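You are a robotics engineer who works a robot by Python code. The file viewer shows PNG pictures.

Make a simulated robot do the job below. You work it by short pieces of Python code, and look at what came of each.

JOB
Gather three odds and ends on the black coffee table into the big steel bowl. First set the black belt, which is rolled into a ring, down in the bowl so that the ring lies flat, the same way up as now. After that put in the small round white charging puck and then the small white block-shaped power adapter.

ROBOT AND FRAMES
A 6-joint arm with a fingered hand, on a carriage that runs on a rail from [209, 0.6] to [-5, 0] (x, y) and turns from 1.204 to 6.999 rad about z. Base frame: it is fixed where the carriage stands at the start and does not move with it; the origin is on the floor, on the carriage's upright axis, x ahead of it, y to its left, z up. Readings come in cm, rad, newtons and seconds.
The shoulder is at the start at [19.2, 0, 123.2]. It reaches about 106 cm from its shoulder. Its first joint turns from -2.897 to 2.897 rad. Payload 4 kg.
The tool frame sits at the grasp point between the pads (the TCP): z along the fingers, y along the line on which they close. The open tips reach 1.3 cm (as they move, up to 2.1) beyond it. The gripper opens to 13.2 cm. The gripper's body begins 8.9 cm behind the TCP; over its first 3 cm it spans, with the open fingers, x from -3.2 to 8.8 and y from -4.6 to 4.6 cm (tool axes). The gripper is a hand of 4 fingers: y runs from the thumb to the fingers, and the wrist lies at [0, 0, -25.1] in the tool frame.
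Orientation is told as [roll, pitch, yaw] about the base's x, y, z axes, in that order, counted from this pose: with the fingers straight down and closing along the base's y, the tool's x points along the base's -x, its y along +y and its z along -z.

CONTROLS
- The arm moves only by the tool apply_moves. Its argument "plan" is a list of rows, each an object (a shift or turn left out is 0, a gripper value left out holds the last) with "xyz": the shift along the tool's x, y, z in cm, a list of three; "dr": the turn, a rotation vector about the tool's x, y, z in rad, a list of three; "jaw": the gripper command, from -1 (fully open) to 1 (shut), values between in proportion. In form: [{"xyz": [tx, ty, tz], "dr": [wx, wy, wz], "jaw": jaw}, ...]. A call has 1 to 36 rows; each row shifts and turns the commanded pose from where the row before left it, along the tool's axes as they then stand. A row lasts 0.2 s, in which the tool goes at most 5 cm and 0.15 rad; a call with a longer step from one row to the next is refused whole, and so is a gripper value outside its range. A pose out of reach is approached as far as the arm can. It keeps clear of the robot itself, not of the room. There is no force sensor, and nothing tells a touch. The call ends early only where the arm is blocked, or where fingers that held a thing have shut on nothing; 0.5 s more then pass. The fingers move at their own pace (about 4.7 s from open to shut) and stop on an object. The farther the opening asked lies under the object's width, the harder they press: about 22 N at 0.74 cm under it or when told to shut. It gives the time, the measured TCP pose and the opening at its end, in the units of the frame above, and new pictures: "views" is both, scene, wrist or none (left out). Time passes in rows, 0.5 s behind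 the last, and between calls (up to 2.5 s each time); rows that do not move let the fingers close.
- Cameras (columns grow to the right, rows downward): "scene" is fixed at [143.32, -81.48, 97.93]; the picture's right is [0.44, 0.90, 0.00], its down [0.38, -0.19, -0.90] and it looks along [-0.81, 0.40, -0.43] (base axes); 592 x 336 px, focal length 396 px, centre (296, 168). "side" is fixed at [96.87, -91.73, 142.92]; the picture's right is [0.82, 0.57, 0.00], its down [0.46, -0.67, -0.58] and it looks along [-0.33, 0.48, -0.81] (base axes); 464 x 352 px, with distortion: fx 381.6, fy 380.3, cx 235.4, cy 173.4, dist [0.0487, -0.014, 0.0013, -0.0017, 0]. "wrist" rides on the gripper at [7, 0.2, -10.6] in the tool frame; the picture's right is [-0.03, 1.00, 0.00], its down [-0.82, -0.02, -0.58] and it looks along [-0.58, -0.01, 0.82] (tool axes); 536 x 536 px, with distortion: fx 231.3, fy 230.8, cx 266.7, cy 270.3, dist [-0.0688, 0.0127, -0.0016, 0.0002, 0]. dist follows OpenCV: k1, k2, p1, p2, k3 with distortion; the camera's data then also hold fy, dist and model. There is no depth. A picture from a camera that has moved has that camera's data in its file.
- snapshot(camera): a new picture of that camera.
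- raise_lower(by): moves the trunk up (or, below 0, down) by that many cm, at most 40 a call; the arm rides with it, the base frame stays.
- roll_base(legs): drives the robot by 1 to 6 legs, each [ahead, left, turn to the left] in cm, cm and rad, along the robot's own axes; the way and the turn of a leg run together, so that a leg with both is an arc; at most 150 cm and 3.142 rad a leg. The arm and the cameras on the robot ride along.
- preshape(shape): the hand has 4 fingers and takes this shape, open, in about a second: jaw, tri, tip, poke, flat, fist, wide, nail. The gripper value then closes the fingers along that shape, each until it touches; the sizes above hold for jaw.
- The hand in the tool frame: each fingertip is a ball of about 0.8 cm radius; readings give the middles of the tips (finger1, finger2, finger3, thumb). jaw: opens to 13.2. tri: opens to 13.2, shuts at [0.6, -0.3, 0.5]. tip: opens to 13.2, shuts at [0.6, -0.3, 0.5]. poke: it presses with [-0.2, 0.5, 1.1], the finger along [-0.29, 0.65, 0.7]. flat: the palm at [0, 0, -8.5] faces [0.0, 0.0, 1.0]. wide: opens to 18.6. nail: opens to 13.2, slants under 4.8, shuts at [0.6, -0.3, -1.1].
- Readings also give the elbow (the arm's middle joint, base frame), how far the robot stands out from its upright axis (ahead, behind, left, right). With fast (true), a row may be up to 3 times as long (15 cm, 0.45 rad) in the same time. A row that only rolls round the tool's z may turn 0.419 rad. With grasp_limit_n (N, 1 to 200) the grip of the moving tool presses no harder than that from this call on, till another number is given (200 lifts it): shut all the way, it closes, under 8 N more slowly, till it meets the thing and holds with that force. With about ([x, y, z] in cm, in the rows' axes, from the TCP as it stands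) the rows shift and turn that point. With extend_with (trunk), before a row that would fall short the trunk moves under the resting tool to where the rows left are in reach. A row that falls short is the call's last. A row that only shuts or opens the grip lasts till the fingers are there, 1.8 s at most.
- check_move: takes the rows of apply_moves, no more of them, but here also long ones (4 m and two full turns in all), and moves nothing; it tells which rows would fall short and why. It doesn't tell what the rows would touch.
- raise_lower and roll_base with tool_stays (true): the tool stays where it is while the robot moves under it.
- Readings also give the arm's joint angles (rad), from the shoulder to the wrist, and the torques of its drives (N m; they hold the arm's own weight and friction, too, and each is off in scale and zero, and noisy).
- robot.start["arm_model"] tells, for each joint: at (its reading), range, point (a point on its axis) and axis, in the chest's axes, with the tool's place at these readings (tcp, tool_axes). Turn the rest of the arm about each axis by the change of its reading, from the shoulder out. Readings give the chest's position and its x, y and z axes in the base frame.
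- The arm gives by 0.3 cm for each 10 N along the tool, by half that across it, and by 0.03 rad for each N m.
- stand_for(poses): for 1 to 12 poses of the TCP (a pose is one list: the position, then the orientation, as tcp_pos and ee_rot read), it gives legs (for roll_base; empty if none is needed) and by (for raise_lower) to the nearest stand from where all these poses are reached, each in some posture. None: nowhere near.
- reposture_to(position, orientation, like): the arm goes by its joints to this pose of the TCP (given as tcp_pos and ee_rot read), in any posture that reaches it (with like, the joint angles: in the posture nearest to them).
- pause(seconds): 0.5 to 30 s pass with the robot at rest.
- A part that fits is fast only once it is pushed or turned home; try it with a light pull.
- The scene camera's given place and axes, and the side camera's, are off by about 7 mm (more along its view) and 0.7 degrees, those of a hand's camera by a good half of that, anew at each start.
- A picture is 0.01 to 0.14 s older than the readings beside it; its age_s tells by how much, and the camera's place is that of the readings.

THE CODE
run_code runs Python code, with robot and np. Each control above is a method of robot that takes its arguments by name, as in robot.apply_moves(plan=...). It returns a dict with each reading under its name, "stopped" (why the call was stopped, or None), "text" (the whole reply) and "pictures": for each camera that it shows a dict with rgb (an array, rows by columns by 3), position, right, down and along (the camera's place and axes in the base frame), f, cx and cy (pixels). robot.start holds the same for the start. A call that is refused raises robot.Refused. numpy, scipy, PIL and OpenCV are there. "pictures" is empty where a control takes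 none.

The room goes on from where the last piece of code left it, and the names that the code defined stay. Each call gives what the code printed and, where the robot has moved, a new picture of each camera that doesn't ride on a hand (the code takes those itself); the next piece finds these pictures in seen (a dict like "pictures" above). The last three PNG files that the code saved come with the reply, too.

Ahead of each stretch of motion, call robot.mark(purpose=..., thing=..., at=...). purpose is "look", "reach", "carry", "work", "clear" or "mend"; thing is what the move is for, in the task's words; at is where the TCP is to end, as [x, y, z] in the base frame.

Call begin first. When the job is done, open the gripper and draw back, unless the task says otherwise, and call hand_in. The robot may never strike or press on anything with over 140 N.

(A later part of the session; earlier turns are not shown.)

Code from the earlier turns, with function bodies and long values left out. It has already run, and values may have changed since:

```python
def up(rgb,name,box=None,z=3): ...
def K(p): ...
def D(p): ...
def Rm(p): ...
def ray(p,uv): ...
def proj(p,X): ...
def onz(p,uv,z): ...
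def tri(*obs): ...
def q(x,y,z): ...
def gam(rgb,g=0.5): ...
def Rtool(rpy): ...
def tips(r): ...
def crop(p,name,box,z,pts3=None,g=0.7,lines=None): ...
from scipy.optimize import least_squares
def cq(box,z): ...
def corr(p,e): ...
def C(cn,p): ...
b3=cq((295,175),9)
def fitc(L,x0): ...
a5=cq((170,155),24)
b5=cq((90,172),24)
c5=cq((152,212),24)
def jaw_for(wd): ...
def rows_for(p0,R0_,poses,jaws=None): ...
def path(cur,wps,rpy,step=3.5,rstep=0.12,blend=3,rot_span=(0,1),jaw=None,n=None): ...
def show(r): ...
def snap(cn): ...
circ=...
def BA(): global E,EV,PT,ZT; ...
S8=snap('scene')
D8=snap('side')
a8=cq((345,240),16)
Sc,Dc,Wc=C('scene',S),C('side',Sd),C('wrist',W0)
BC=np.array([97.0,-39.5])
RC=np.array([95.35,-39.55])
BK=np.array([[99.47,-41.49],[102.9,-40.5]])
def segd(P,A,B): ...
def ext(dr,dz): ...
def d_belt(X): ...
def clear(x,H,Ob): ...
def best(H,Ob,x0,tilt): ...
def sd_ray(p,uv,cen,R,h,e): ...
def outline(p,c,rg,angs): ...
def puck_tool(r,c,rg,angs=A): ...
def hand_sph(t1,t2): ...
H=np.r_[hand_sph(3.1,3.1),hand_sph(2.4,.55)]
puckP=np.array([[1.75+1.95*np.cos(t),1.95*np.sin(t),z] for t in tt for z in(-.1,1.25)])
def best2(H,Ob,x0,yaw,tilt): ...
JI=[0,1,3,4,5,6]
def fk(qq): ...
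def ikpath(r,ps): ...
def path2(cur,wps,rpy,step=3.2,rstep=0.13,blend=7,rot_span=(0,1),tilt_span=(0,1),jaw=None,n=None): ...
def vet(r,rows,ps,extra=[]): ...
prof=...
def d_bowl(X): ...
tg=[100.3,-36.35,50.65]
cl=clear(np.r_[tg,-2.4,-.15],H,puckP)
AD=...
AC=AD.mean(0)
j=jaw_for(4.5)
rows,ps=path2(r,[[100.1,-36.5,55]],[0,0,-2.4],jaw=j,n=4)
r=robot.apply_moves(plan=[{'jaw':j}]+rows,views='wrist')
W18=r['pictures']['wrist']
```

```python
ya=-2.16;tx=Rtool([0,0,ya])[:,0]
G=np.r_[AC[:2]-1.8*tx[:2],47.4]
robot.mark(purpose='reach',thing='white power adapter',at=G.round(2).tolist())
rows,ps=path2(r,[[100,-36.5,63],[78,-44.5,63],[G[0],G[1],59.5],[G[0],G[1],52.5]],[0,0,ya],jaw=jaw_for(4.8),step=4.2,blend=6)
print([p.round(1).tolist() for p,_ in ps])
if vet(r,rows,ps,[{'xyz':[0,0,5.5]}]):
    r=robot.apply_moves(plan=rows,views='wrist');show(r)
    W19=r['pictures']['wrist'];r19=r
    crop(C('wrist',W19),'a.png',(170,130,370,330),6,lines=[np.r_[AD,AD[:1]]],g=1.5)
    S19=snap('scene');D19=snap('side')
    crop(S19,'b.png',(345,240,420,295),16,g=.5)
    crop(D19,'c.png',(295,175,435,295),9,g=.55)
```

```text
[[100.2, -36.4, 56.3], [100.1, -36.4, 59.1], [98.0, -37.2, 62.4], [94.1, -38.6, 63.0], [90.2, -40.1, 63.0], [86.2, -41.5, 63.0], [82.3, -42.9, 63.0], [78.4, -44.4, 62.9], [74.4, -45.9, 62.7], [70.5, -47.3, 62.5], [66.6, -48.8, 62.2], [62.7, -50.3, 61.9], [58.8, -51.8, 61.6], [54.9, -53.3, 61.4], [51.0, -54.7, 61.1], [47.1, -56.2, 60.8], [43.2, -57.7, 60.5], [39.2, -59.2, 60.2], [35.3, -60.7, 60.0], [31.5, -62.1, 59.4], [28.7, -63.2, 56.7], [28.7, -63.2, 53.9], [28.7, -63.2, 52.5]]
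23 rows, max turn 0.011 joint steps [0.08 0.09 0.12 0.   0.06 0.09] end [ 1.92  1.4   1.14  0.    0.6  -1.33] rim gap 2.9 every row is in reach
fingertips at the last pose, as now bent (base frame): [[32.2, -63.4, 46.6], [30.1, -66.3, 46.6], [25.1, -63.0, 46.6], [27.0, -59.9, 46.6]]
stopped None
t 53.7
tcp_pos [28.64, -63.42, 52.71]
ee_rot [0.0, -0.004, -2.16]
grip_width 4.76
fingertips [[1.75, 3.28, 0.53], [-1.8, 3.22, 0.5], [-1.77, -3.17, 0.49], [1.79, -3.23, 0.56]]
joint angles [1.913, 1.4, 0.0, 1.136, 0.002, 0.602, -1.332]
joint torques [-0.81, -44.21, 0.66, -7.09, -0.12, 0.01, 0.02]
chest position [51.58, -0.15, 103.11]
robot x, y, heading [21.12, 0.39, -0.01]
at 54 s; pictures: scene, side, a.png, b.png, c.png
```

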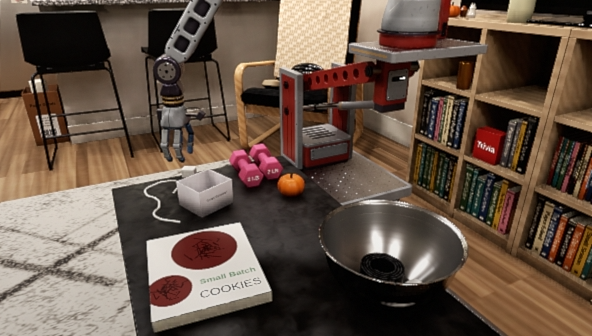

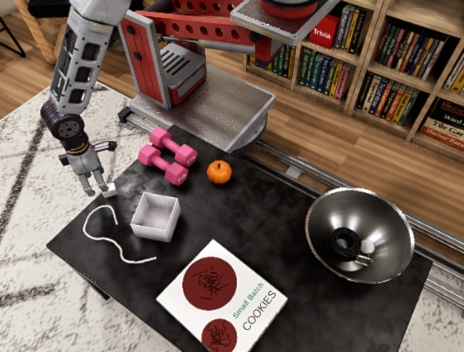

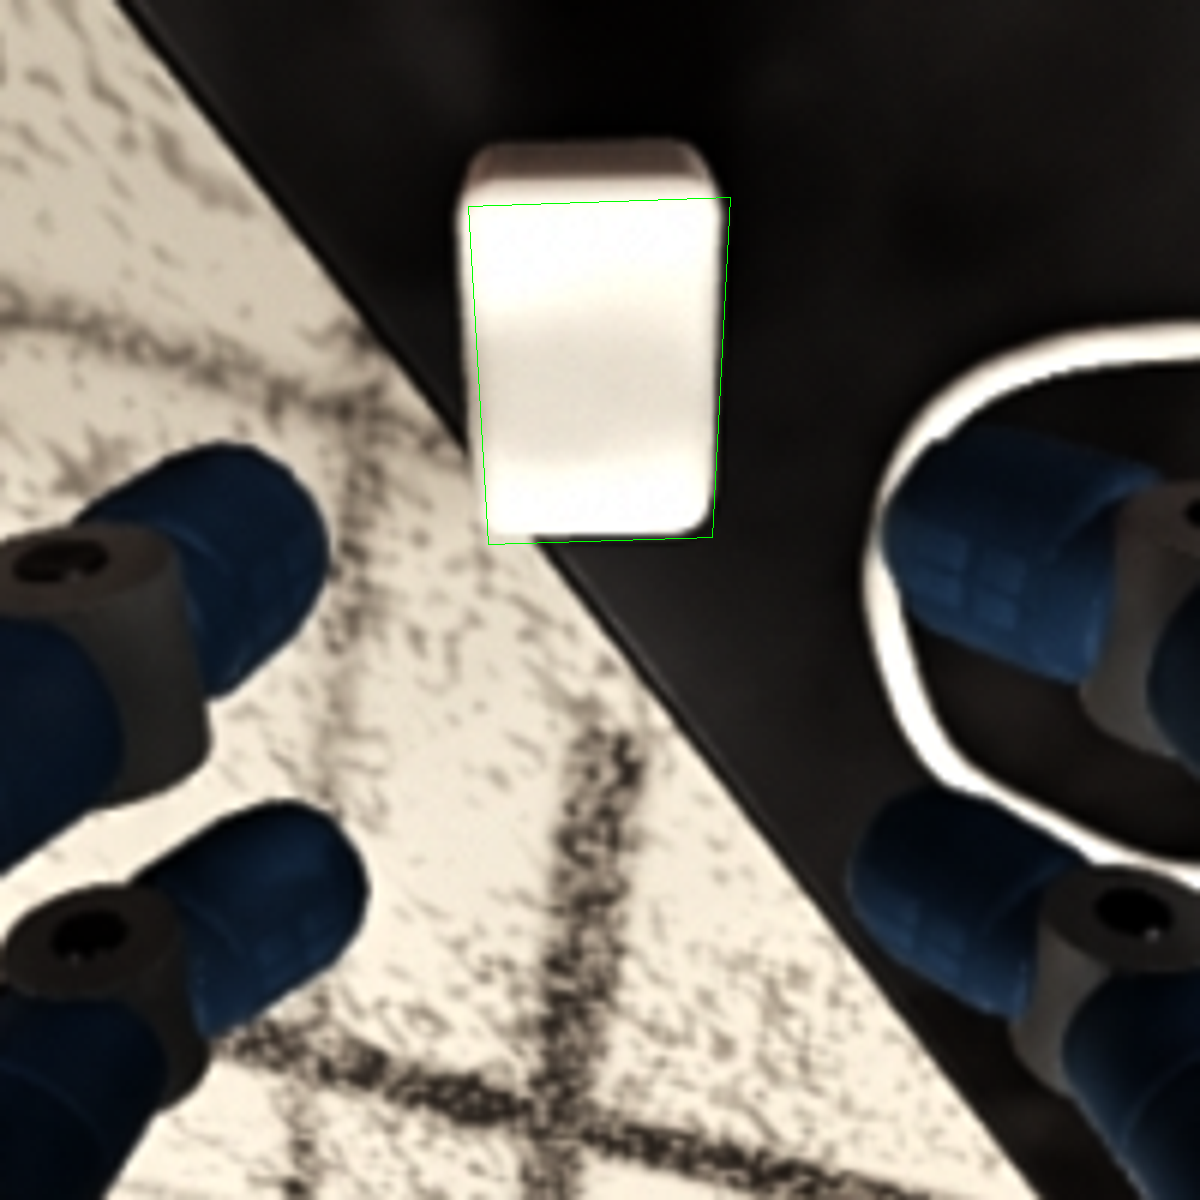

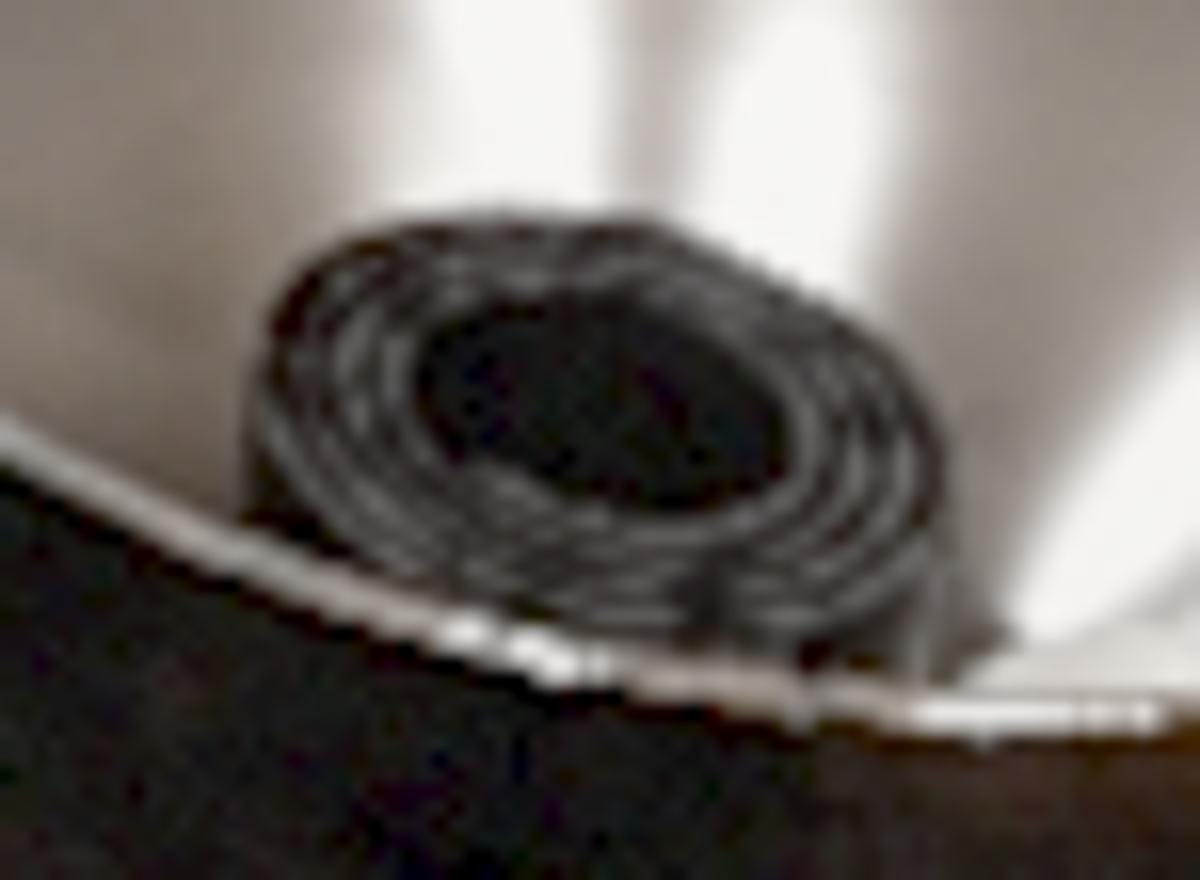

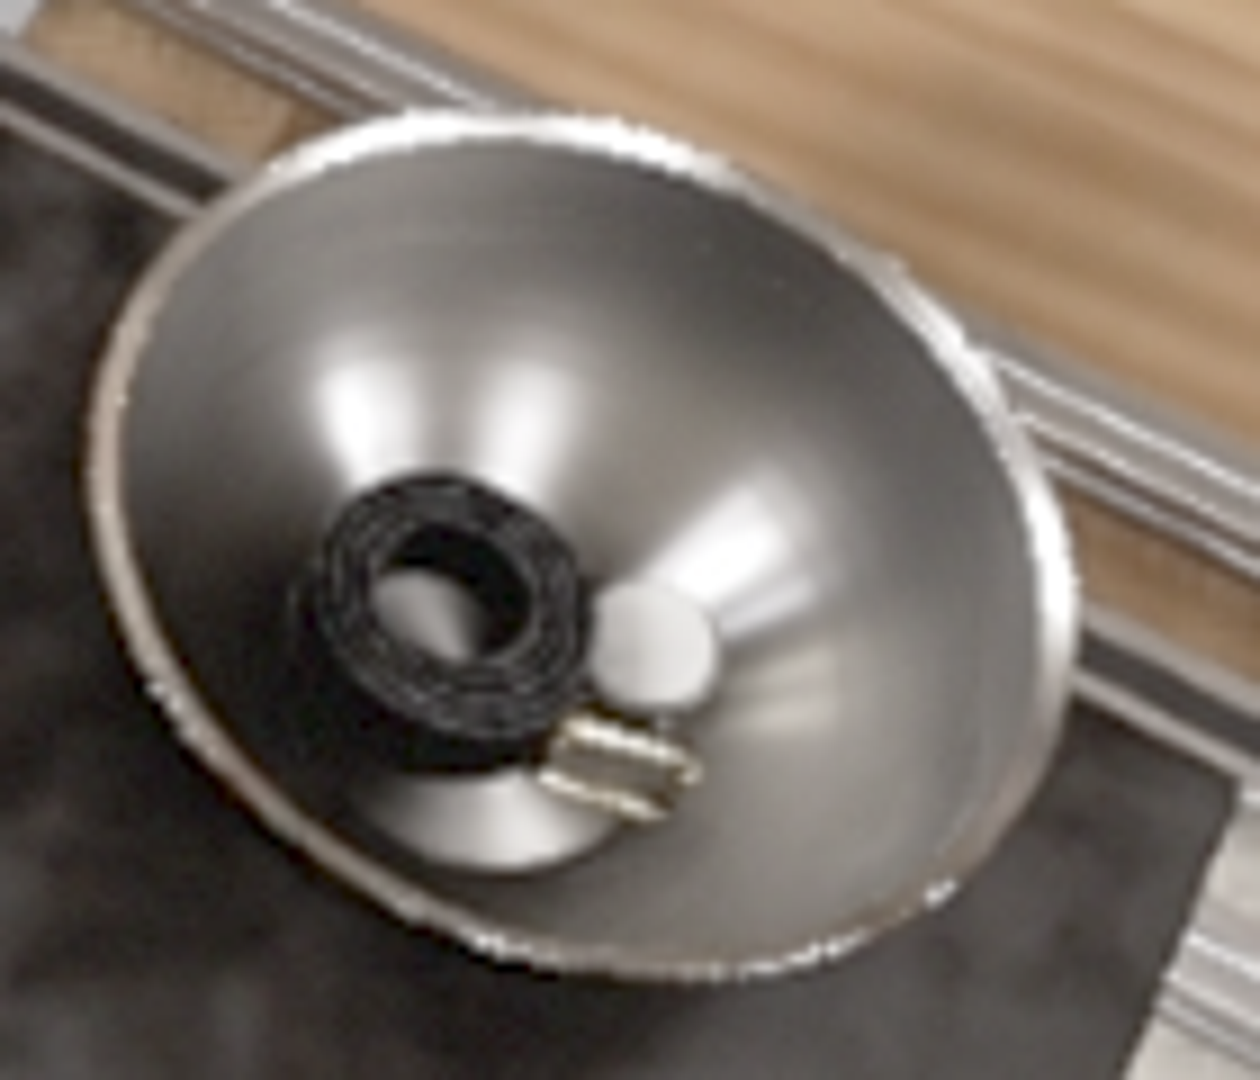

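```python
def fit_ring(L,x0):
    def f(x):
        n=np.array([x[3],x[4],1]);n/=np.linalg.norm(n);out=[]
        for p,uv,k in L:
            o,d=ray(p,uv);X=o+d*((x[:3]-o)@n)/(d@n)
            cen=x[:3]+(np.array([x[7],x[8],-(x[7]*x[3]+x[8]*x[4])]) if k else 0)
            out.append(np.linalg.norm(X-cen)-x[5+k])
        return out
    o=least_squares(f,list(x0)+[0,0,4.25,2.1,0,0]);x=o.x
    return x.round(2),'tilt',np.degrees(np.arctan(np.hypot(x[3],x[4]))).round(1),'rms',np.sqrt(np.mean(o.fun**2)).round(2)
W18c=C('wrist',W18)
L=[(S19,a8(*u),0) for u in[(252,380),(295,275),(400,220),(520,208),(650,218),(780,280),(900,370),(947,470),(900,570),(780,635),(600,630),(420,580),(300,480)]]
L+=[(S19,a8(*u),1) for u in[(412,380),(470,310),(580,288),(720,335),(792,430),(750,498),(660,515),(540,490)]]
L+=[(D19,b3(*u),0) for u in[(314,590),(350,512),(435,469),(530,505),(592,600),(570,690),(480,738),(370,695)]]
L+=[(W18c,q(*u,3),0) for u in[(620,790),(665,722),(770,688),(870,725),(922,800),(895,885),(790,934),(700,915)]]
L+=[(W18c,q(*u,3),1) for u in[(695,790),(760,752),(820,780),(836,820),(815,865),(770,886),(715,868)]]
print('now',fit_ring(L,[95.3,-39.3,49.1]))
L=[(S8,a8(*u),0) for u in[(222,410),(270,300),(390,222),(520,208),(650,210),(780,265),(880,345),(920,460),(880,560),(760,635)]]
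L+=[(S8,a8(*u),1) for u in[(380,400),(440,330),(560,297),(700,335),(765,430),(720,498),(620,520),(500,495)]]
L+=[(D8,b3(*u),0) for u in[(302,605),(340,520),(430,474),(530,510),(587,610),(560,705),(470,755),(360,712)]]
print('before',fit_ring(L,[95.3,-39.3,49.1]))
W19c=C('wrist',W19);c19=cq((170,130),6)
Q=np.array([onz(W19c,c19(*u),47.8) for u in[(456,190),(724,183),(712,533),(477,538)]]);print(Q,Q.mean(0))
```

```text
now (array([ 9.529e+01, -3.911e+01,  4.913e+01,  1.000e-02,  7.000e-02,
        4.230e+00,  2.240e+00, -2.000e-01,  2.800e-01]), 'tilt', np.float64(4.1), 'rms', np.float64(0.13))
before (array([ 9.529e+01, -3.961e+01,  4.915e+01, -1.000e-02, -9.000e-02,
        4.150e+00,  2.110e+00, -1.600e-01,  3.300e-01]), 'tilt', np.float64(5.3), 'rms', np.float64(0.11))
[[ 29.56886855 -59.23427236  47.8       ]
 [ 31.88098167 -60.76723289  47.8       ]
 [ 29.72210179 -63.98442559  47.8       ]
 [ 27.40282721 -62.4376709   47.8       ]] [ 29.64369481 -61.60590043  47.8       ]
at 54 s; pictures: none, as the robot has not moved
```

```python
RC=np.array([95.3,-39.2]);BK=np.array([[99.45,-41.15],[102.95,-40.2]])
G=np.r_[np.array([29.65,-61.63])-1.8*tx[:2],47.45]
robot.mark(purpose='reach',thing='white power adapter',at=G.round(2).tolist())
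rows,ps=path2(r,[G],[0,0,ya],jaw=jaw_for(4.2),n=5)
r=robot.apply_moves(plan=rows+[{'jaw':1}],views='wrist',grasp_limit_n=8);show(r)
W20=r['pictures']['wrist'];r20=r
crop(C('wrist',W20),'a.png',(100,130,440,400),4,g=1.1)
gap=r['fingertips'][0][1]-r['fingertips'][3][1]
if r['stopped'] is None and 3.3<gap<4.6:
    robot.mark(purpose='carry',thing='white power adapter',at=[99,-43.2,51.1])
    r=robot.apply_moves(plan=[{'xyz':[0,0,-d],'jaw':1} for d in(.4,.7,.8,.6)],views='wrist');show(r)
    W21=r['pictures']['wrist'];r21=r
    crop(C('wrist',W21),'b.png',(100,130,440,400),4,g=1.1)
crop(snap('scene'),'c.png',(155,125,225,190),14,g=.8)
```

```text
stopped None
t 57.4
tcp_pos [28.63, -62.78, 47.37]
ee_rot [0.0, -0.002, -2.16]
grip_width 1.4
fingertips [[1.84, 2.21, 0.45], [-1.84, 0.58, 0.52], [-1.71, -0.46, 0.51], [1.81, -1.88, 0.46]]
joint angles [1.916, 1.51, 0.0, 1.047, 0.002, 0.583, -1.333]
joint torques [-0.31, -44.0, 0.98, -7.04, -0.05, 0.1, 0.01]
chest position [51.58, -0.15, 103.11]
robot x, y, heading [21.12, 0.39, -0.01]
stopped None
t 58.6
tcp_pos [28.81, -62.99, 50.01]
ee_rot [0.0, -0.004, -2.16]
grip_width 1.39
fingertips [[1.74, 2.12, 0.5], [-1.84, 0.58, 0.52], [-1.71, -0.46, 0.51], [1.81, -1.88, 0.46]]
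joint angles [1.915, 1.45, 0.0, 1.107, 0.0, 0.583, -1.332]
joint torques [-0.37, -43.03, 0.78, -7.49, -0.07, 0.19, -0.03]
chest position [51.58, -0.15, 103.11]
robot x, y, heading [21.12, 0.39, -0.01]
at 59 s; pictures: scene, side, a.png, b.png, c.png
```

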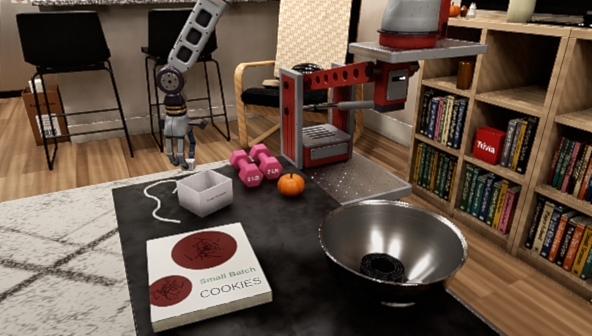

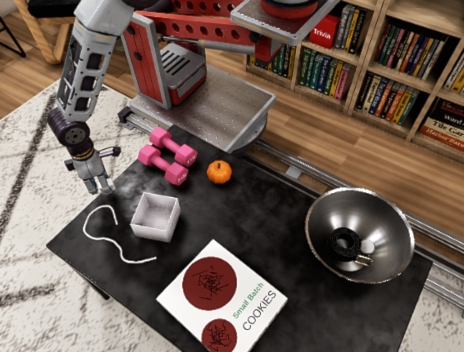

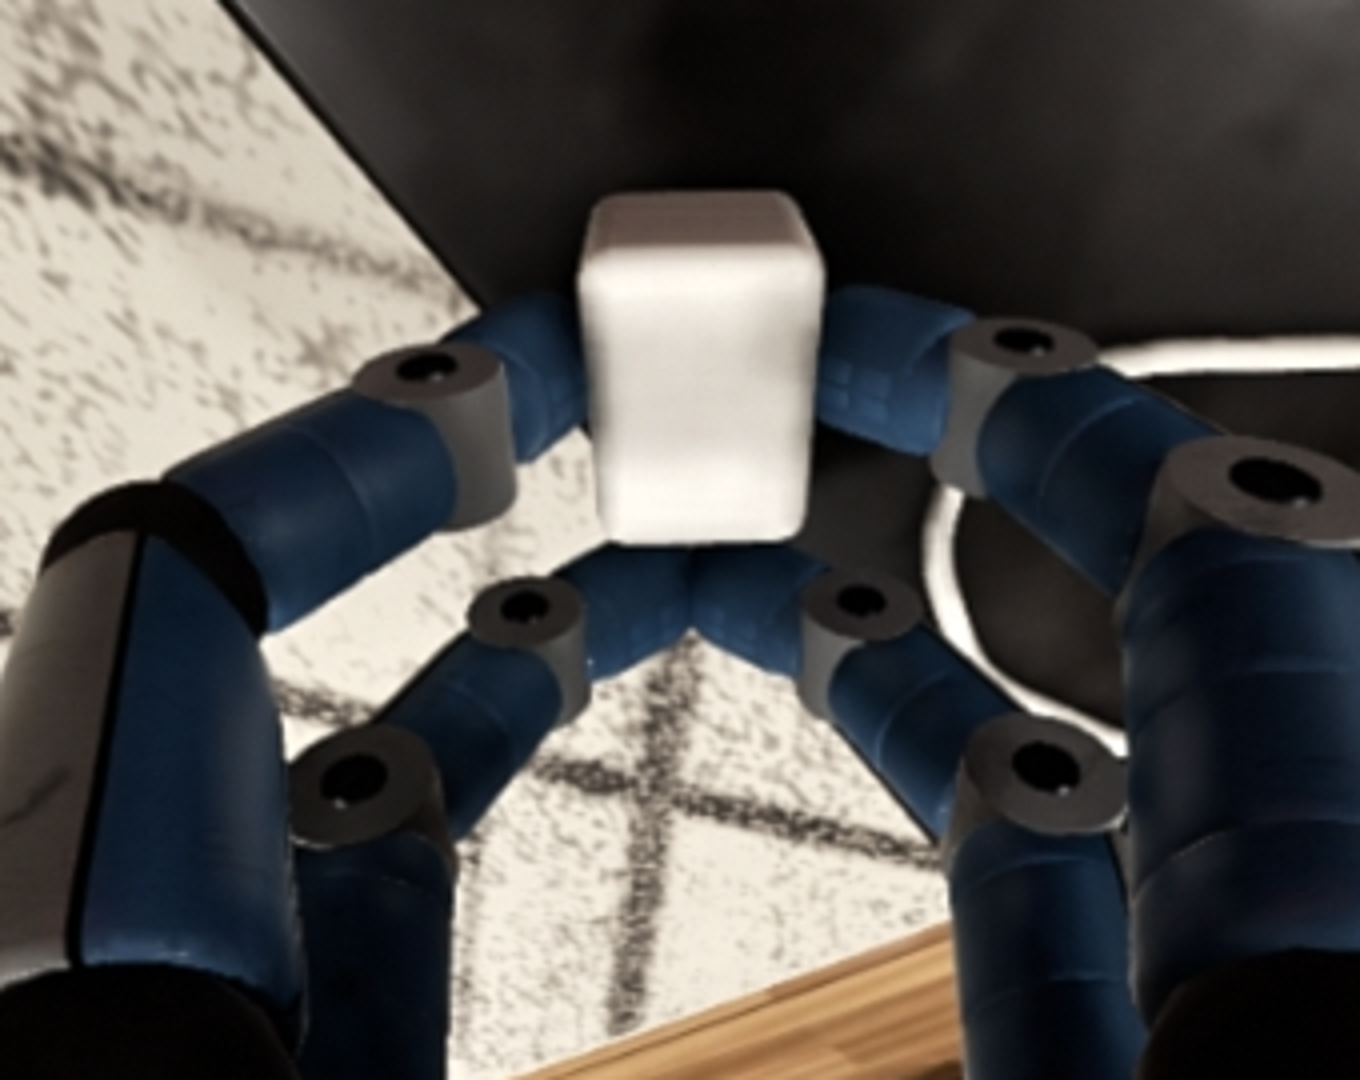

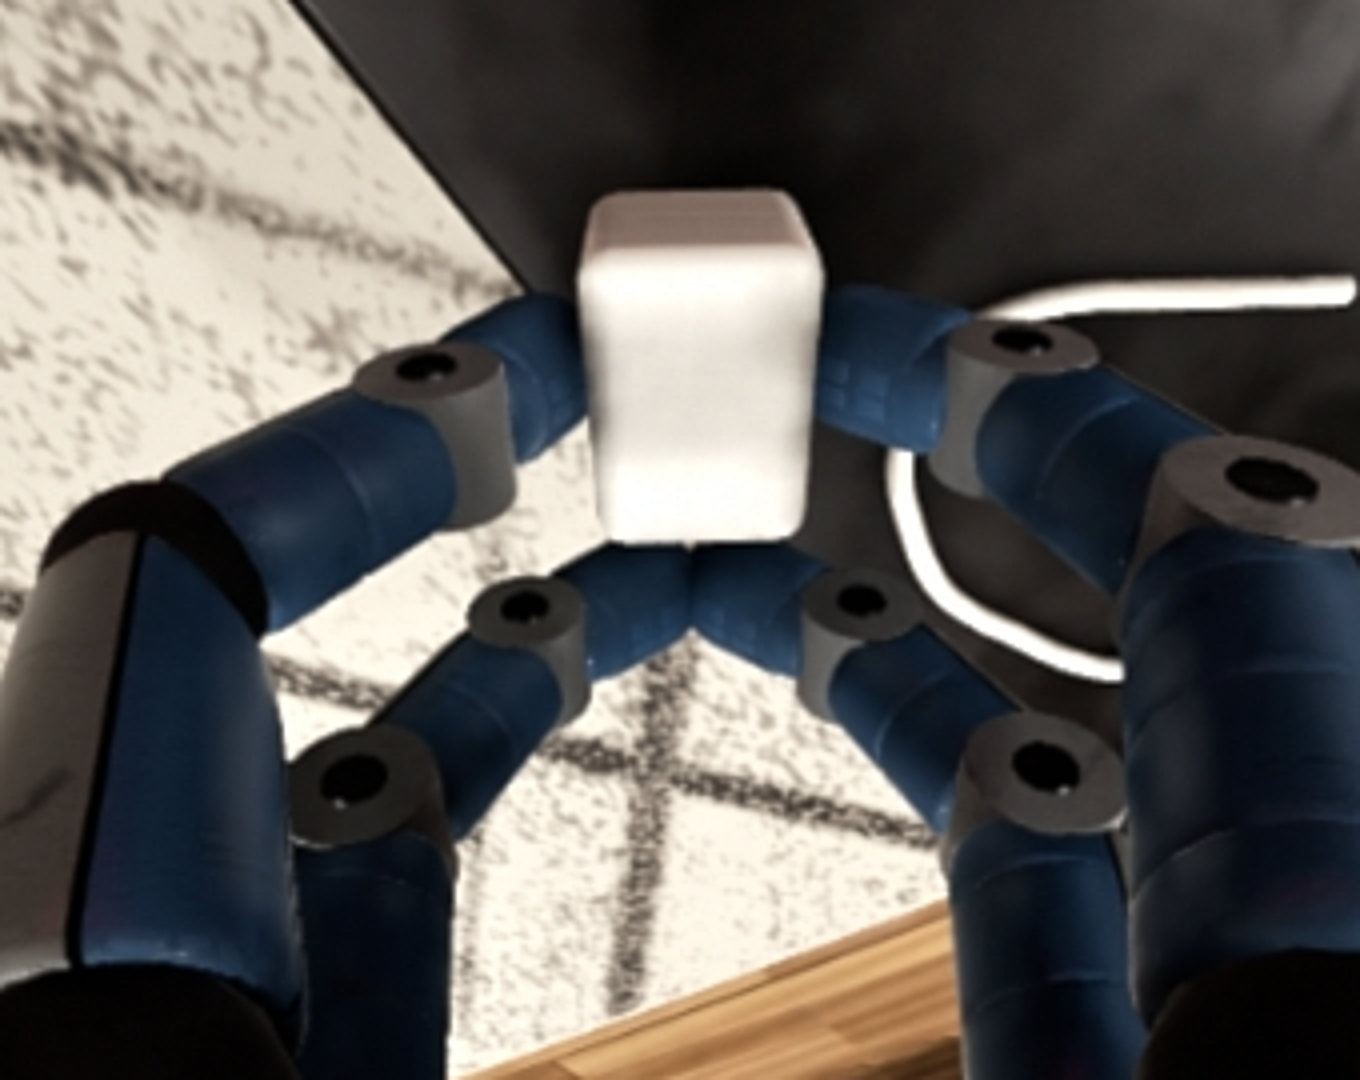

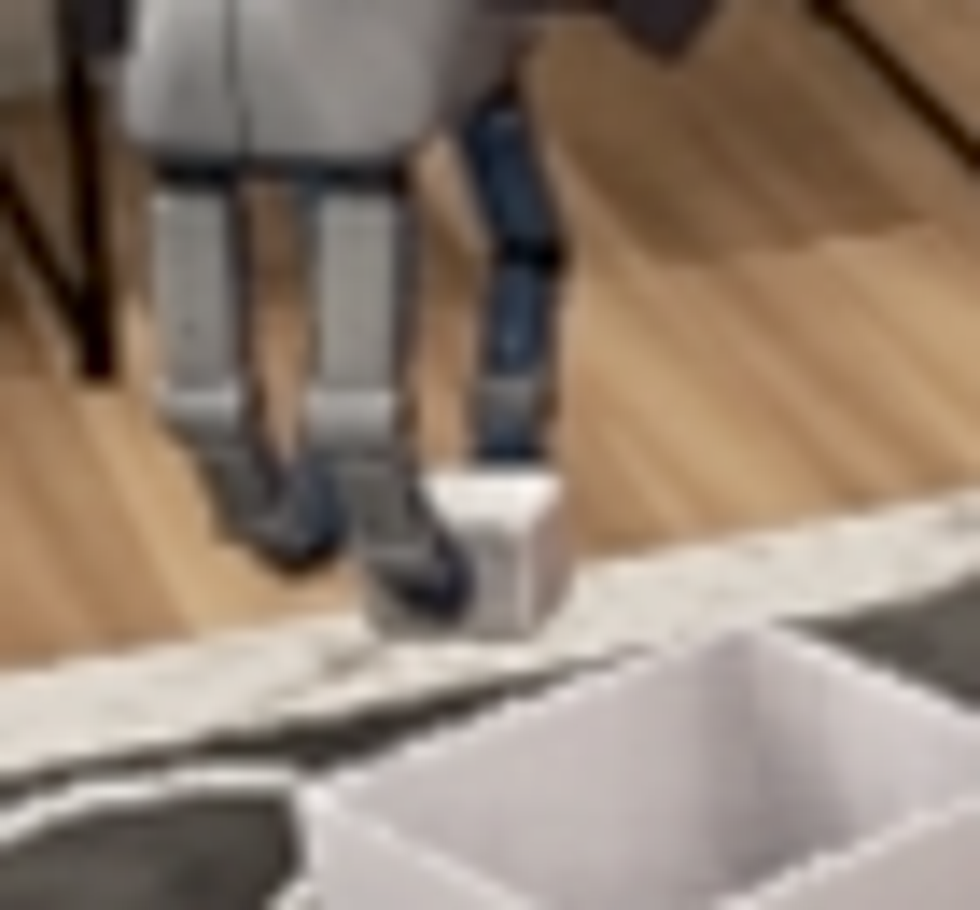

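```python
def d_belt(X): return np.minimum(ext(np.linalg.norm(X[:,:2]-RC,axis=1)-4.4,X[:,2]-49.55),ext(segd(X[:,:2],*BK)-.3,X[:,2]-49.55))
adP=np.array([[x,y,z] for x in(-.35,1.6,3.45) for y in(-1.3,0.1,1.5) for z in(-.55,2.25)])
H=np.r_[hand_sph(2.7,2.7),hand_sph(2.0,.55)]
for yaw in(-4.0,-4.15,-4.3):
    for tilt in(0,-.08):
        u=Rtool([0,0,yaw])[:2,0]
        x,cl=best2(H,adP,np.r_[BC+4.1*u,51.4],yaw,tilt);pc=x+Rtool([0,tilt,yaw])@[1.55,0.1,.85]
        print(yaw,tilt,x,cl,pc.round(2),np.linalg.norm(pc[:2]-BC).round(2))
yp=-4.15;u=Rtool([0,0,yp])[:2,0];tg=np.r_[BC+4.35*u,51.25];print(tg,clear(np.r_[tg,yp,0],H,adP))
robot.mark(purpose='carry',thing='white power adapter',at=tg.round(2).tolist())
p=r['tcp_pos']
rows,ps=path2(r,[[p[0],p[1],61],[75,-49,64],[tg[0],tg[1],64],[tg[0],tg[1],54.5]],[0,0,yp],jaw=1,step=3.5,blend=6,rot_span=(.08,.88),tilt_span=(0,.1))
if vet(r,rows,ps,[{'xyz':[0,0,3.5]}]):
    r=robot.apply_moves(plan=rows,views='wrist');show(r)
    W22=r['pictures']['wrist'];r22=r
    crop(C('wrist',W22),'a.png',(0,0,536,440),3,lines=[circ(BC,5.45,45.2),circ(RC,4.3,49.15),np.c_[BK,[49.25,49.25]]])
    crop(snap('scene'),'b.png',(290,150,485,325),6,tips(r),g=.55)
    crop(snap('side'),'c.png',(295,160,455,305),7,tips(r),g=.55)
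```

```text
-4.0 0 [ 99.68 -42.62  51.22] [1.74 0.3  0.75 0.3 ] [100.62 -43.86  50.37] 5.66
-4.0 -0.08 [ 99.73 -42.77  51.07] [1.25 0.3  0.53 0.3 ] [100.62 -43.95  50.1 ] 5.74
-4.15 0 [ 99.19 -42.97  51.22] [1.75 0.3  0.76 0.52] [ 99.93 -44.33  50.37] 5.65
-4.15 -0.08 [ 99.19 -42.97  51.07] [1.29 0.3  0.66 0.34] [ 99.89 -44.27  50.1 ] 5.58
-4.3 0 [ 98.64 -43.26  51.22] [1.75 0.3  0.76 0.31] [ 99.17 -44.72  50.37] 5.65
-4.3 -0.08 [ 98.72 -43.42  51.07] [1.25 0.3  0.53 0.3 ] [ 99.22 -44.81  50.1 ] 5.76
[ 99.31945809 -43.1800291   51.25      ] [1.59716286 0.33       0.58157073 0.76501413]
28 rows, max turn 0.096 joint steps [0.06 0.08 0.09 0.   0.05 0.16] end [0.73 1.31 1.31 0.   0.52 1.85] rim gap 2.9 every row is in reach
fingertips at the last pose, as now bent (base frame): [[98.4, -45.8, 50.6], [97.7, -42.0, 50.6], [98.7, -41.4, 50.6], [101.7, -43.7, 50.6]]
stopped None
t 64.7
tcp_pos [99.29, -43.37, 54.67]
ee_rot [-0.009, -0.003, 2.137]
grip_width 1.39
fingertips [[1.74, 2.12, 0.5], [-1.84, 0.58, 0.52], [-1.71, -0.46, 0.51], [1.81, -1.88, 0.46]]
joint angles [0.733, 1.307, 0.0, 1.311, 0.017, 0.525, 1.822]
joint torques [-0.35, -43.26, 0.61, -6.24, 0.04, -0.11, -0.02]
chest position [51.58, -0.15, 103.11]
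robot x, y, heading [21.12, 0.39, -0.01]
at 65 s; pictures: scene, side, a.png, b.png, c.png
```

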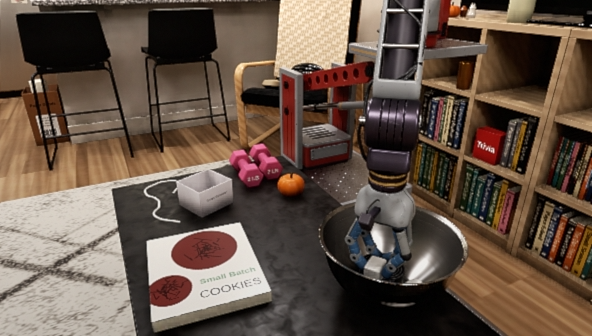

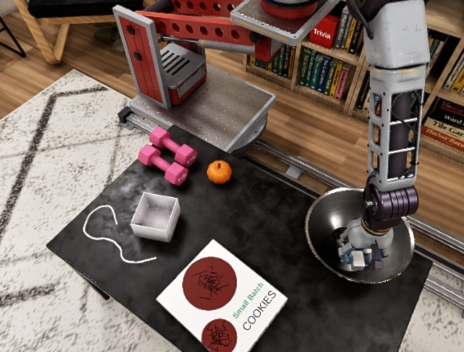

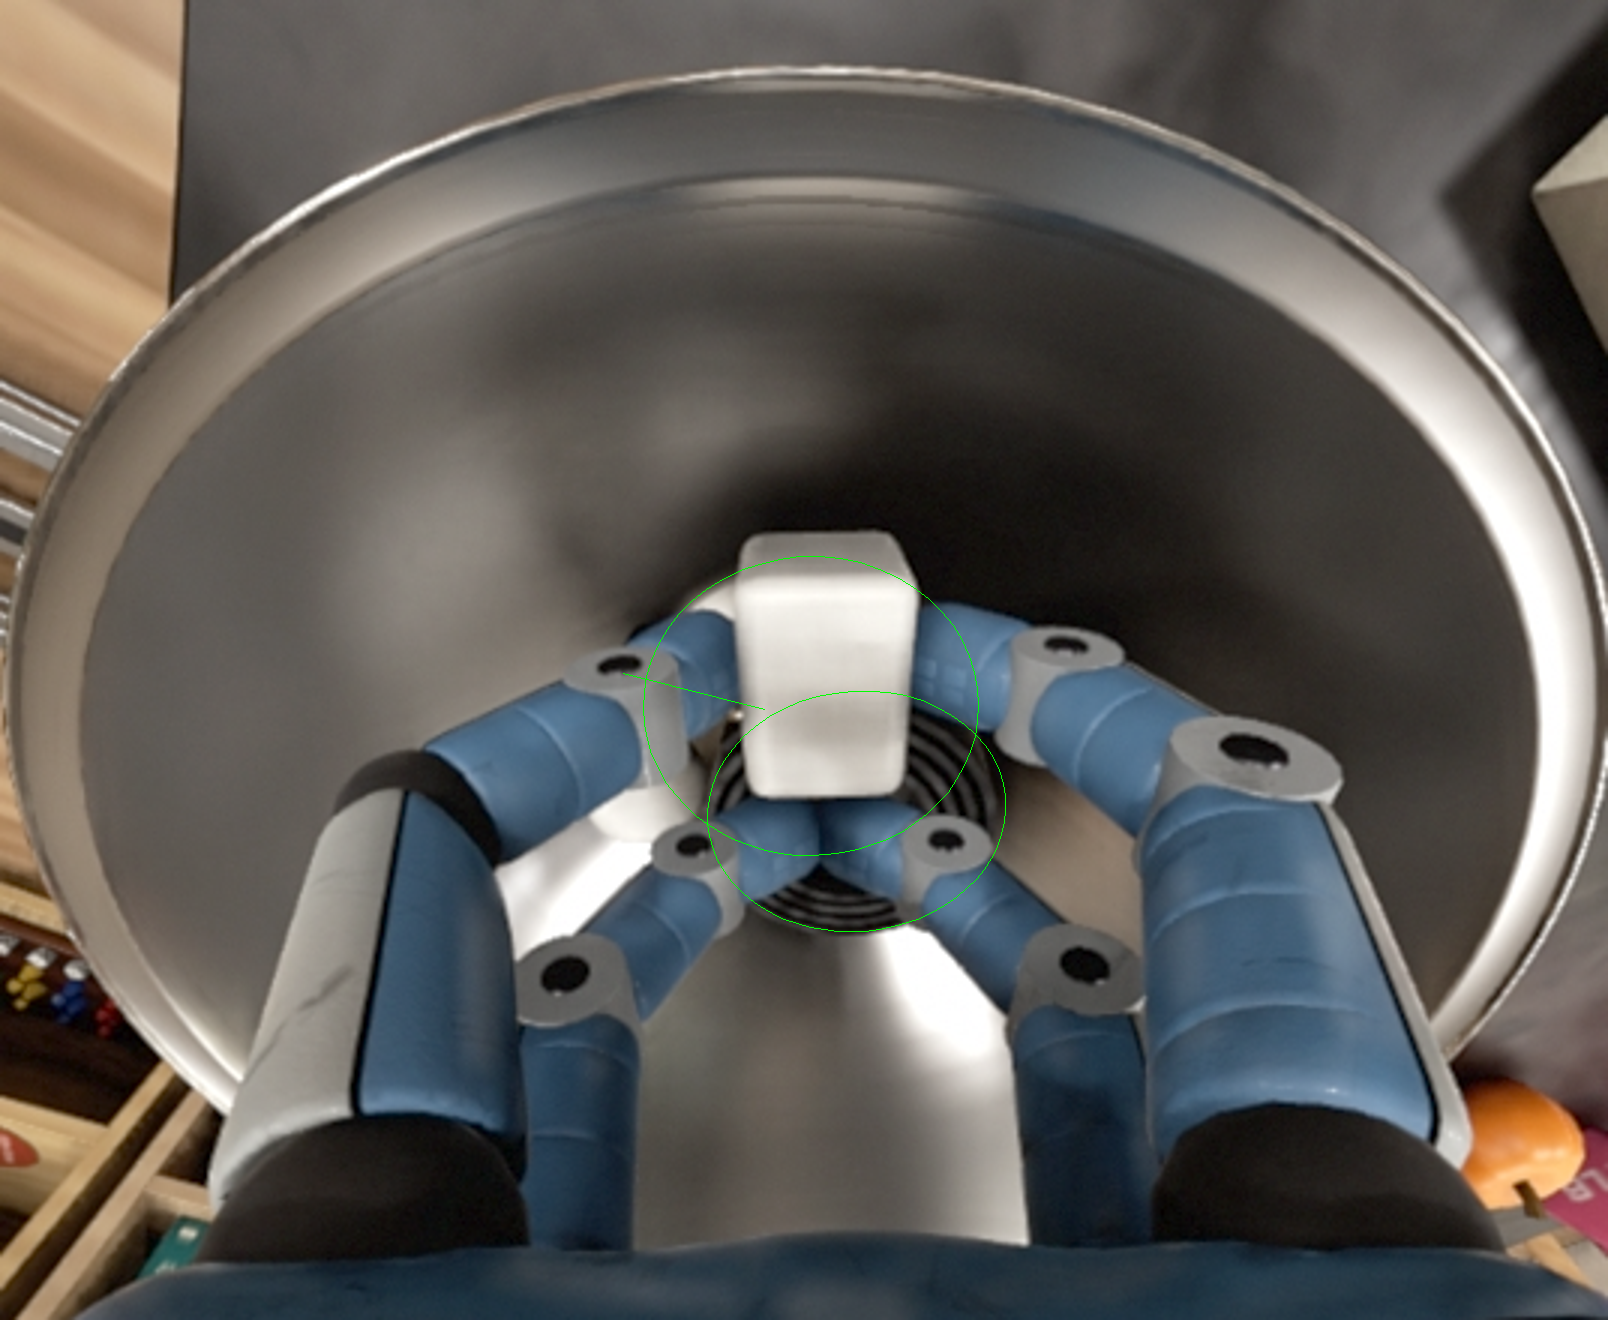

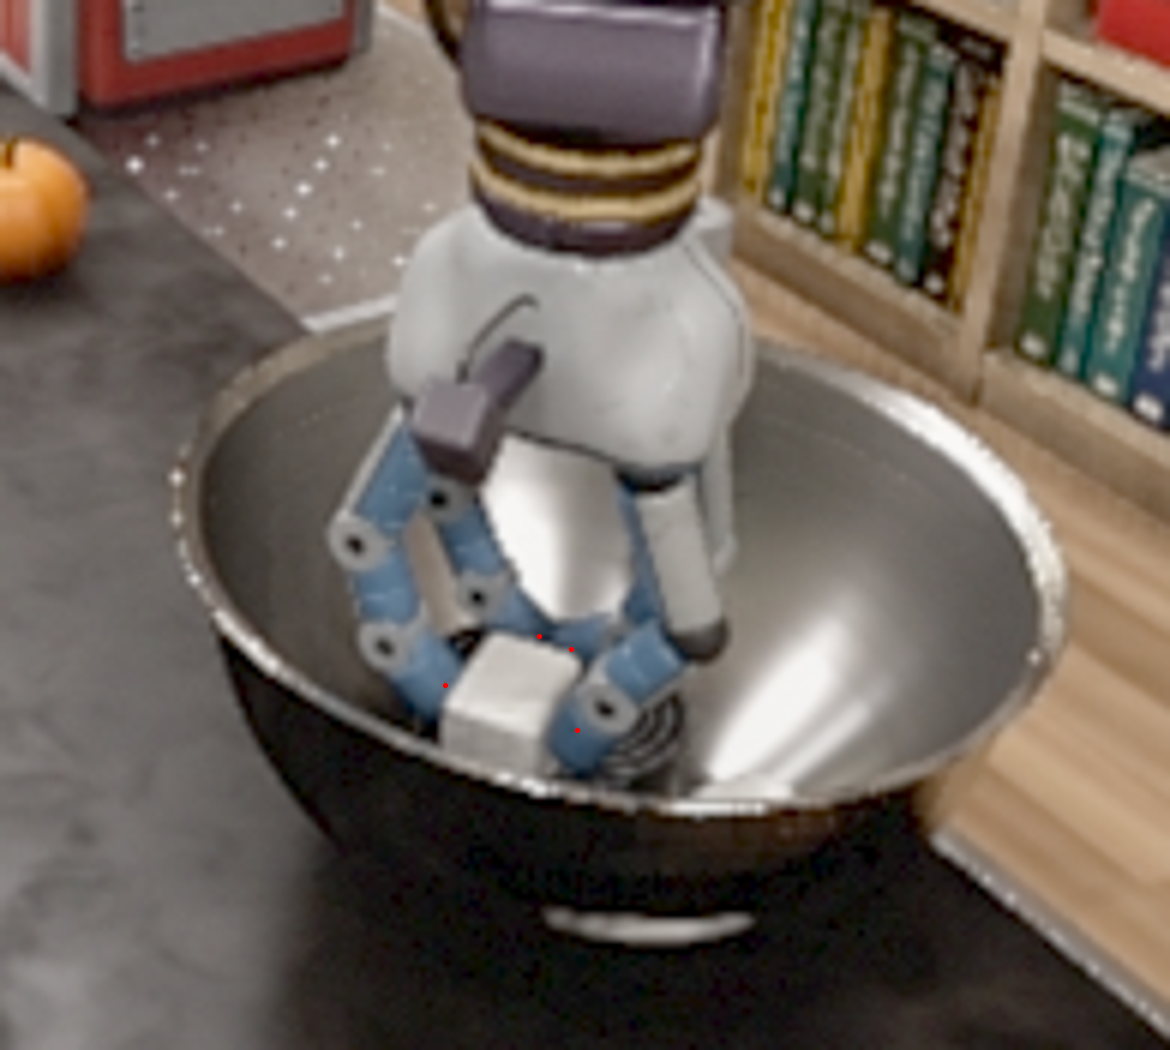

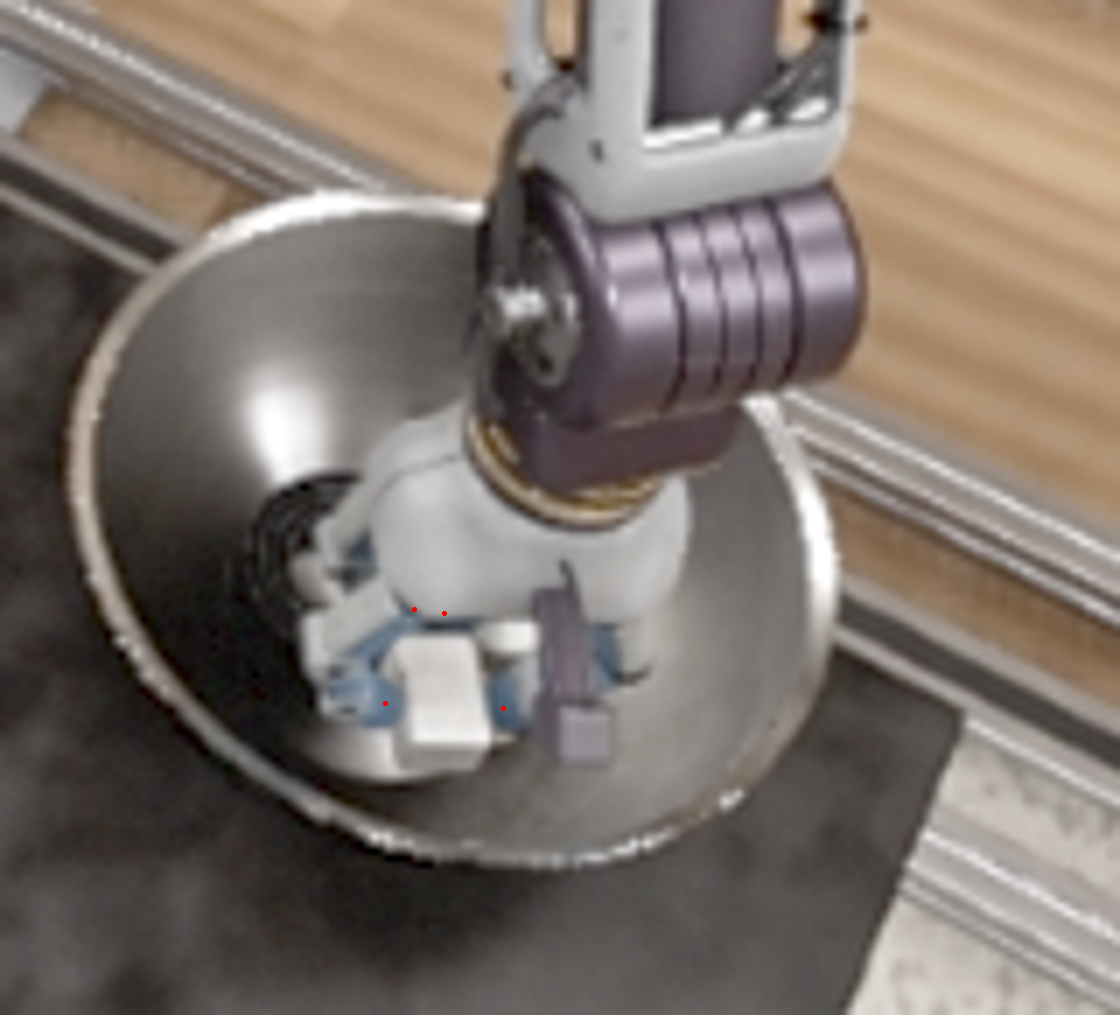

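```python
tg=[99.35,-43.35,51.05];print(clear(np.r_[tg,yp,-.05],H,adP))
robot.mark(purpose='carry',thing='white power adapter',at=tg)
rows,ps=path2(r,[tg],[0,-.05,yp],jaw=1,n=5)
r=robot.apply_moves(plan=rows,views='wrist');show(r)
cl=clear(np.r_[r['tcp_pos'],yp,-.05],H,adP);print(cl)
if r['stopped'] is None and cl[2]<.8:
    robot.mark(purpose='clear',thing='white power adapter',at=[96,-39,72])
    j=jaw_for(3.8)
    rows,ps=path2(r,[[99.3,-43.3,60],[96,-39,72]],[0,0,yp],jaw=j,step=3,blend=4)
    for row,(pp,_) in zip(rows,ps):
        if pp[2]>58: row['jaw']=-1
    r=robot.apply_moves(plan=[{'jaw':j}]+rows,views='wrist');show(r)
W23=r['pictures']['wrist']
crop(C('wrist',W23),'a.png',(150,70,390,300),5,g=.6)
S23=snap('scene');D23=snap('side')
crop(S23,'b.png',(345,240,420,295),16,g=.5)
crop(D23,'c.png',(295,175,435,295),9,g=.55)
```

```text
[1.27173939 0.22058737 0.31740008 0.8161906 ]
stopped None
t 66.1
tcp_pos [99.32, -43.27, 50.98]
ee_rot [0.006, -0.045, 2.129]
grip_width 1.39
fingertips [[1.74, 2.12, 0.5], [-1.84, 0.58, 0.52], [-1.71, -0.46, 0.51], [1.81, -1.88, 0.46]]
joint angles [0.731, 1.405, 0.0, 1.19, 0.012, 0.592, 1.834]
joint torques [-0.65, -43.9, 0.78, -6.46, -0.02, -0.04, 0.04]
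chest position [51.58, -0.15, 103.11]
robot x, y, heading [21.12, 0.39, -0.01]
[1.3015039  0.15058737 0.34438855 0.7317084 ]
stopped None
t 69.8
tcp_pos [95.93, -38.88, 72.29]
ee_rot [-0.004, -0.007, 2.129]
grip_width 13.19
fingertips [[1.88, 7.44, 0.51], [-1.74, 7.35, 0.48], [-1.82, -7.38, 0.5], [1.85, -7.37, 0.59]]
joint angles [0.714, 0.885, 0.0, 1.688, 0.01, 0.574, 1.854]
joint torques [-0.21, -36.27, 1.01, -7.5, -0.04, 0.1, 0.0]
chest position [51.58, -0.15, 103.11]
robot x, y, heading [21.12, 0.39, -0.01]
at 70 s; pictures: scene, side, a.png, b.png, c.png
```

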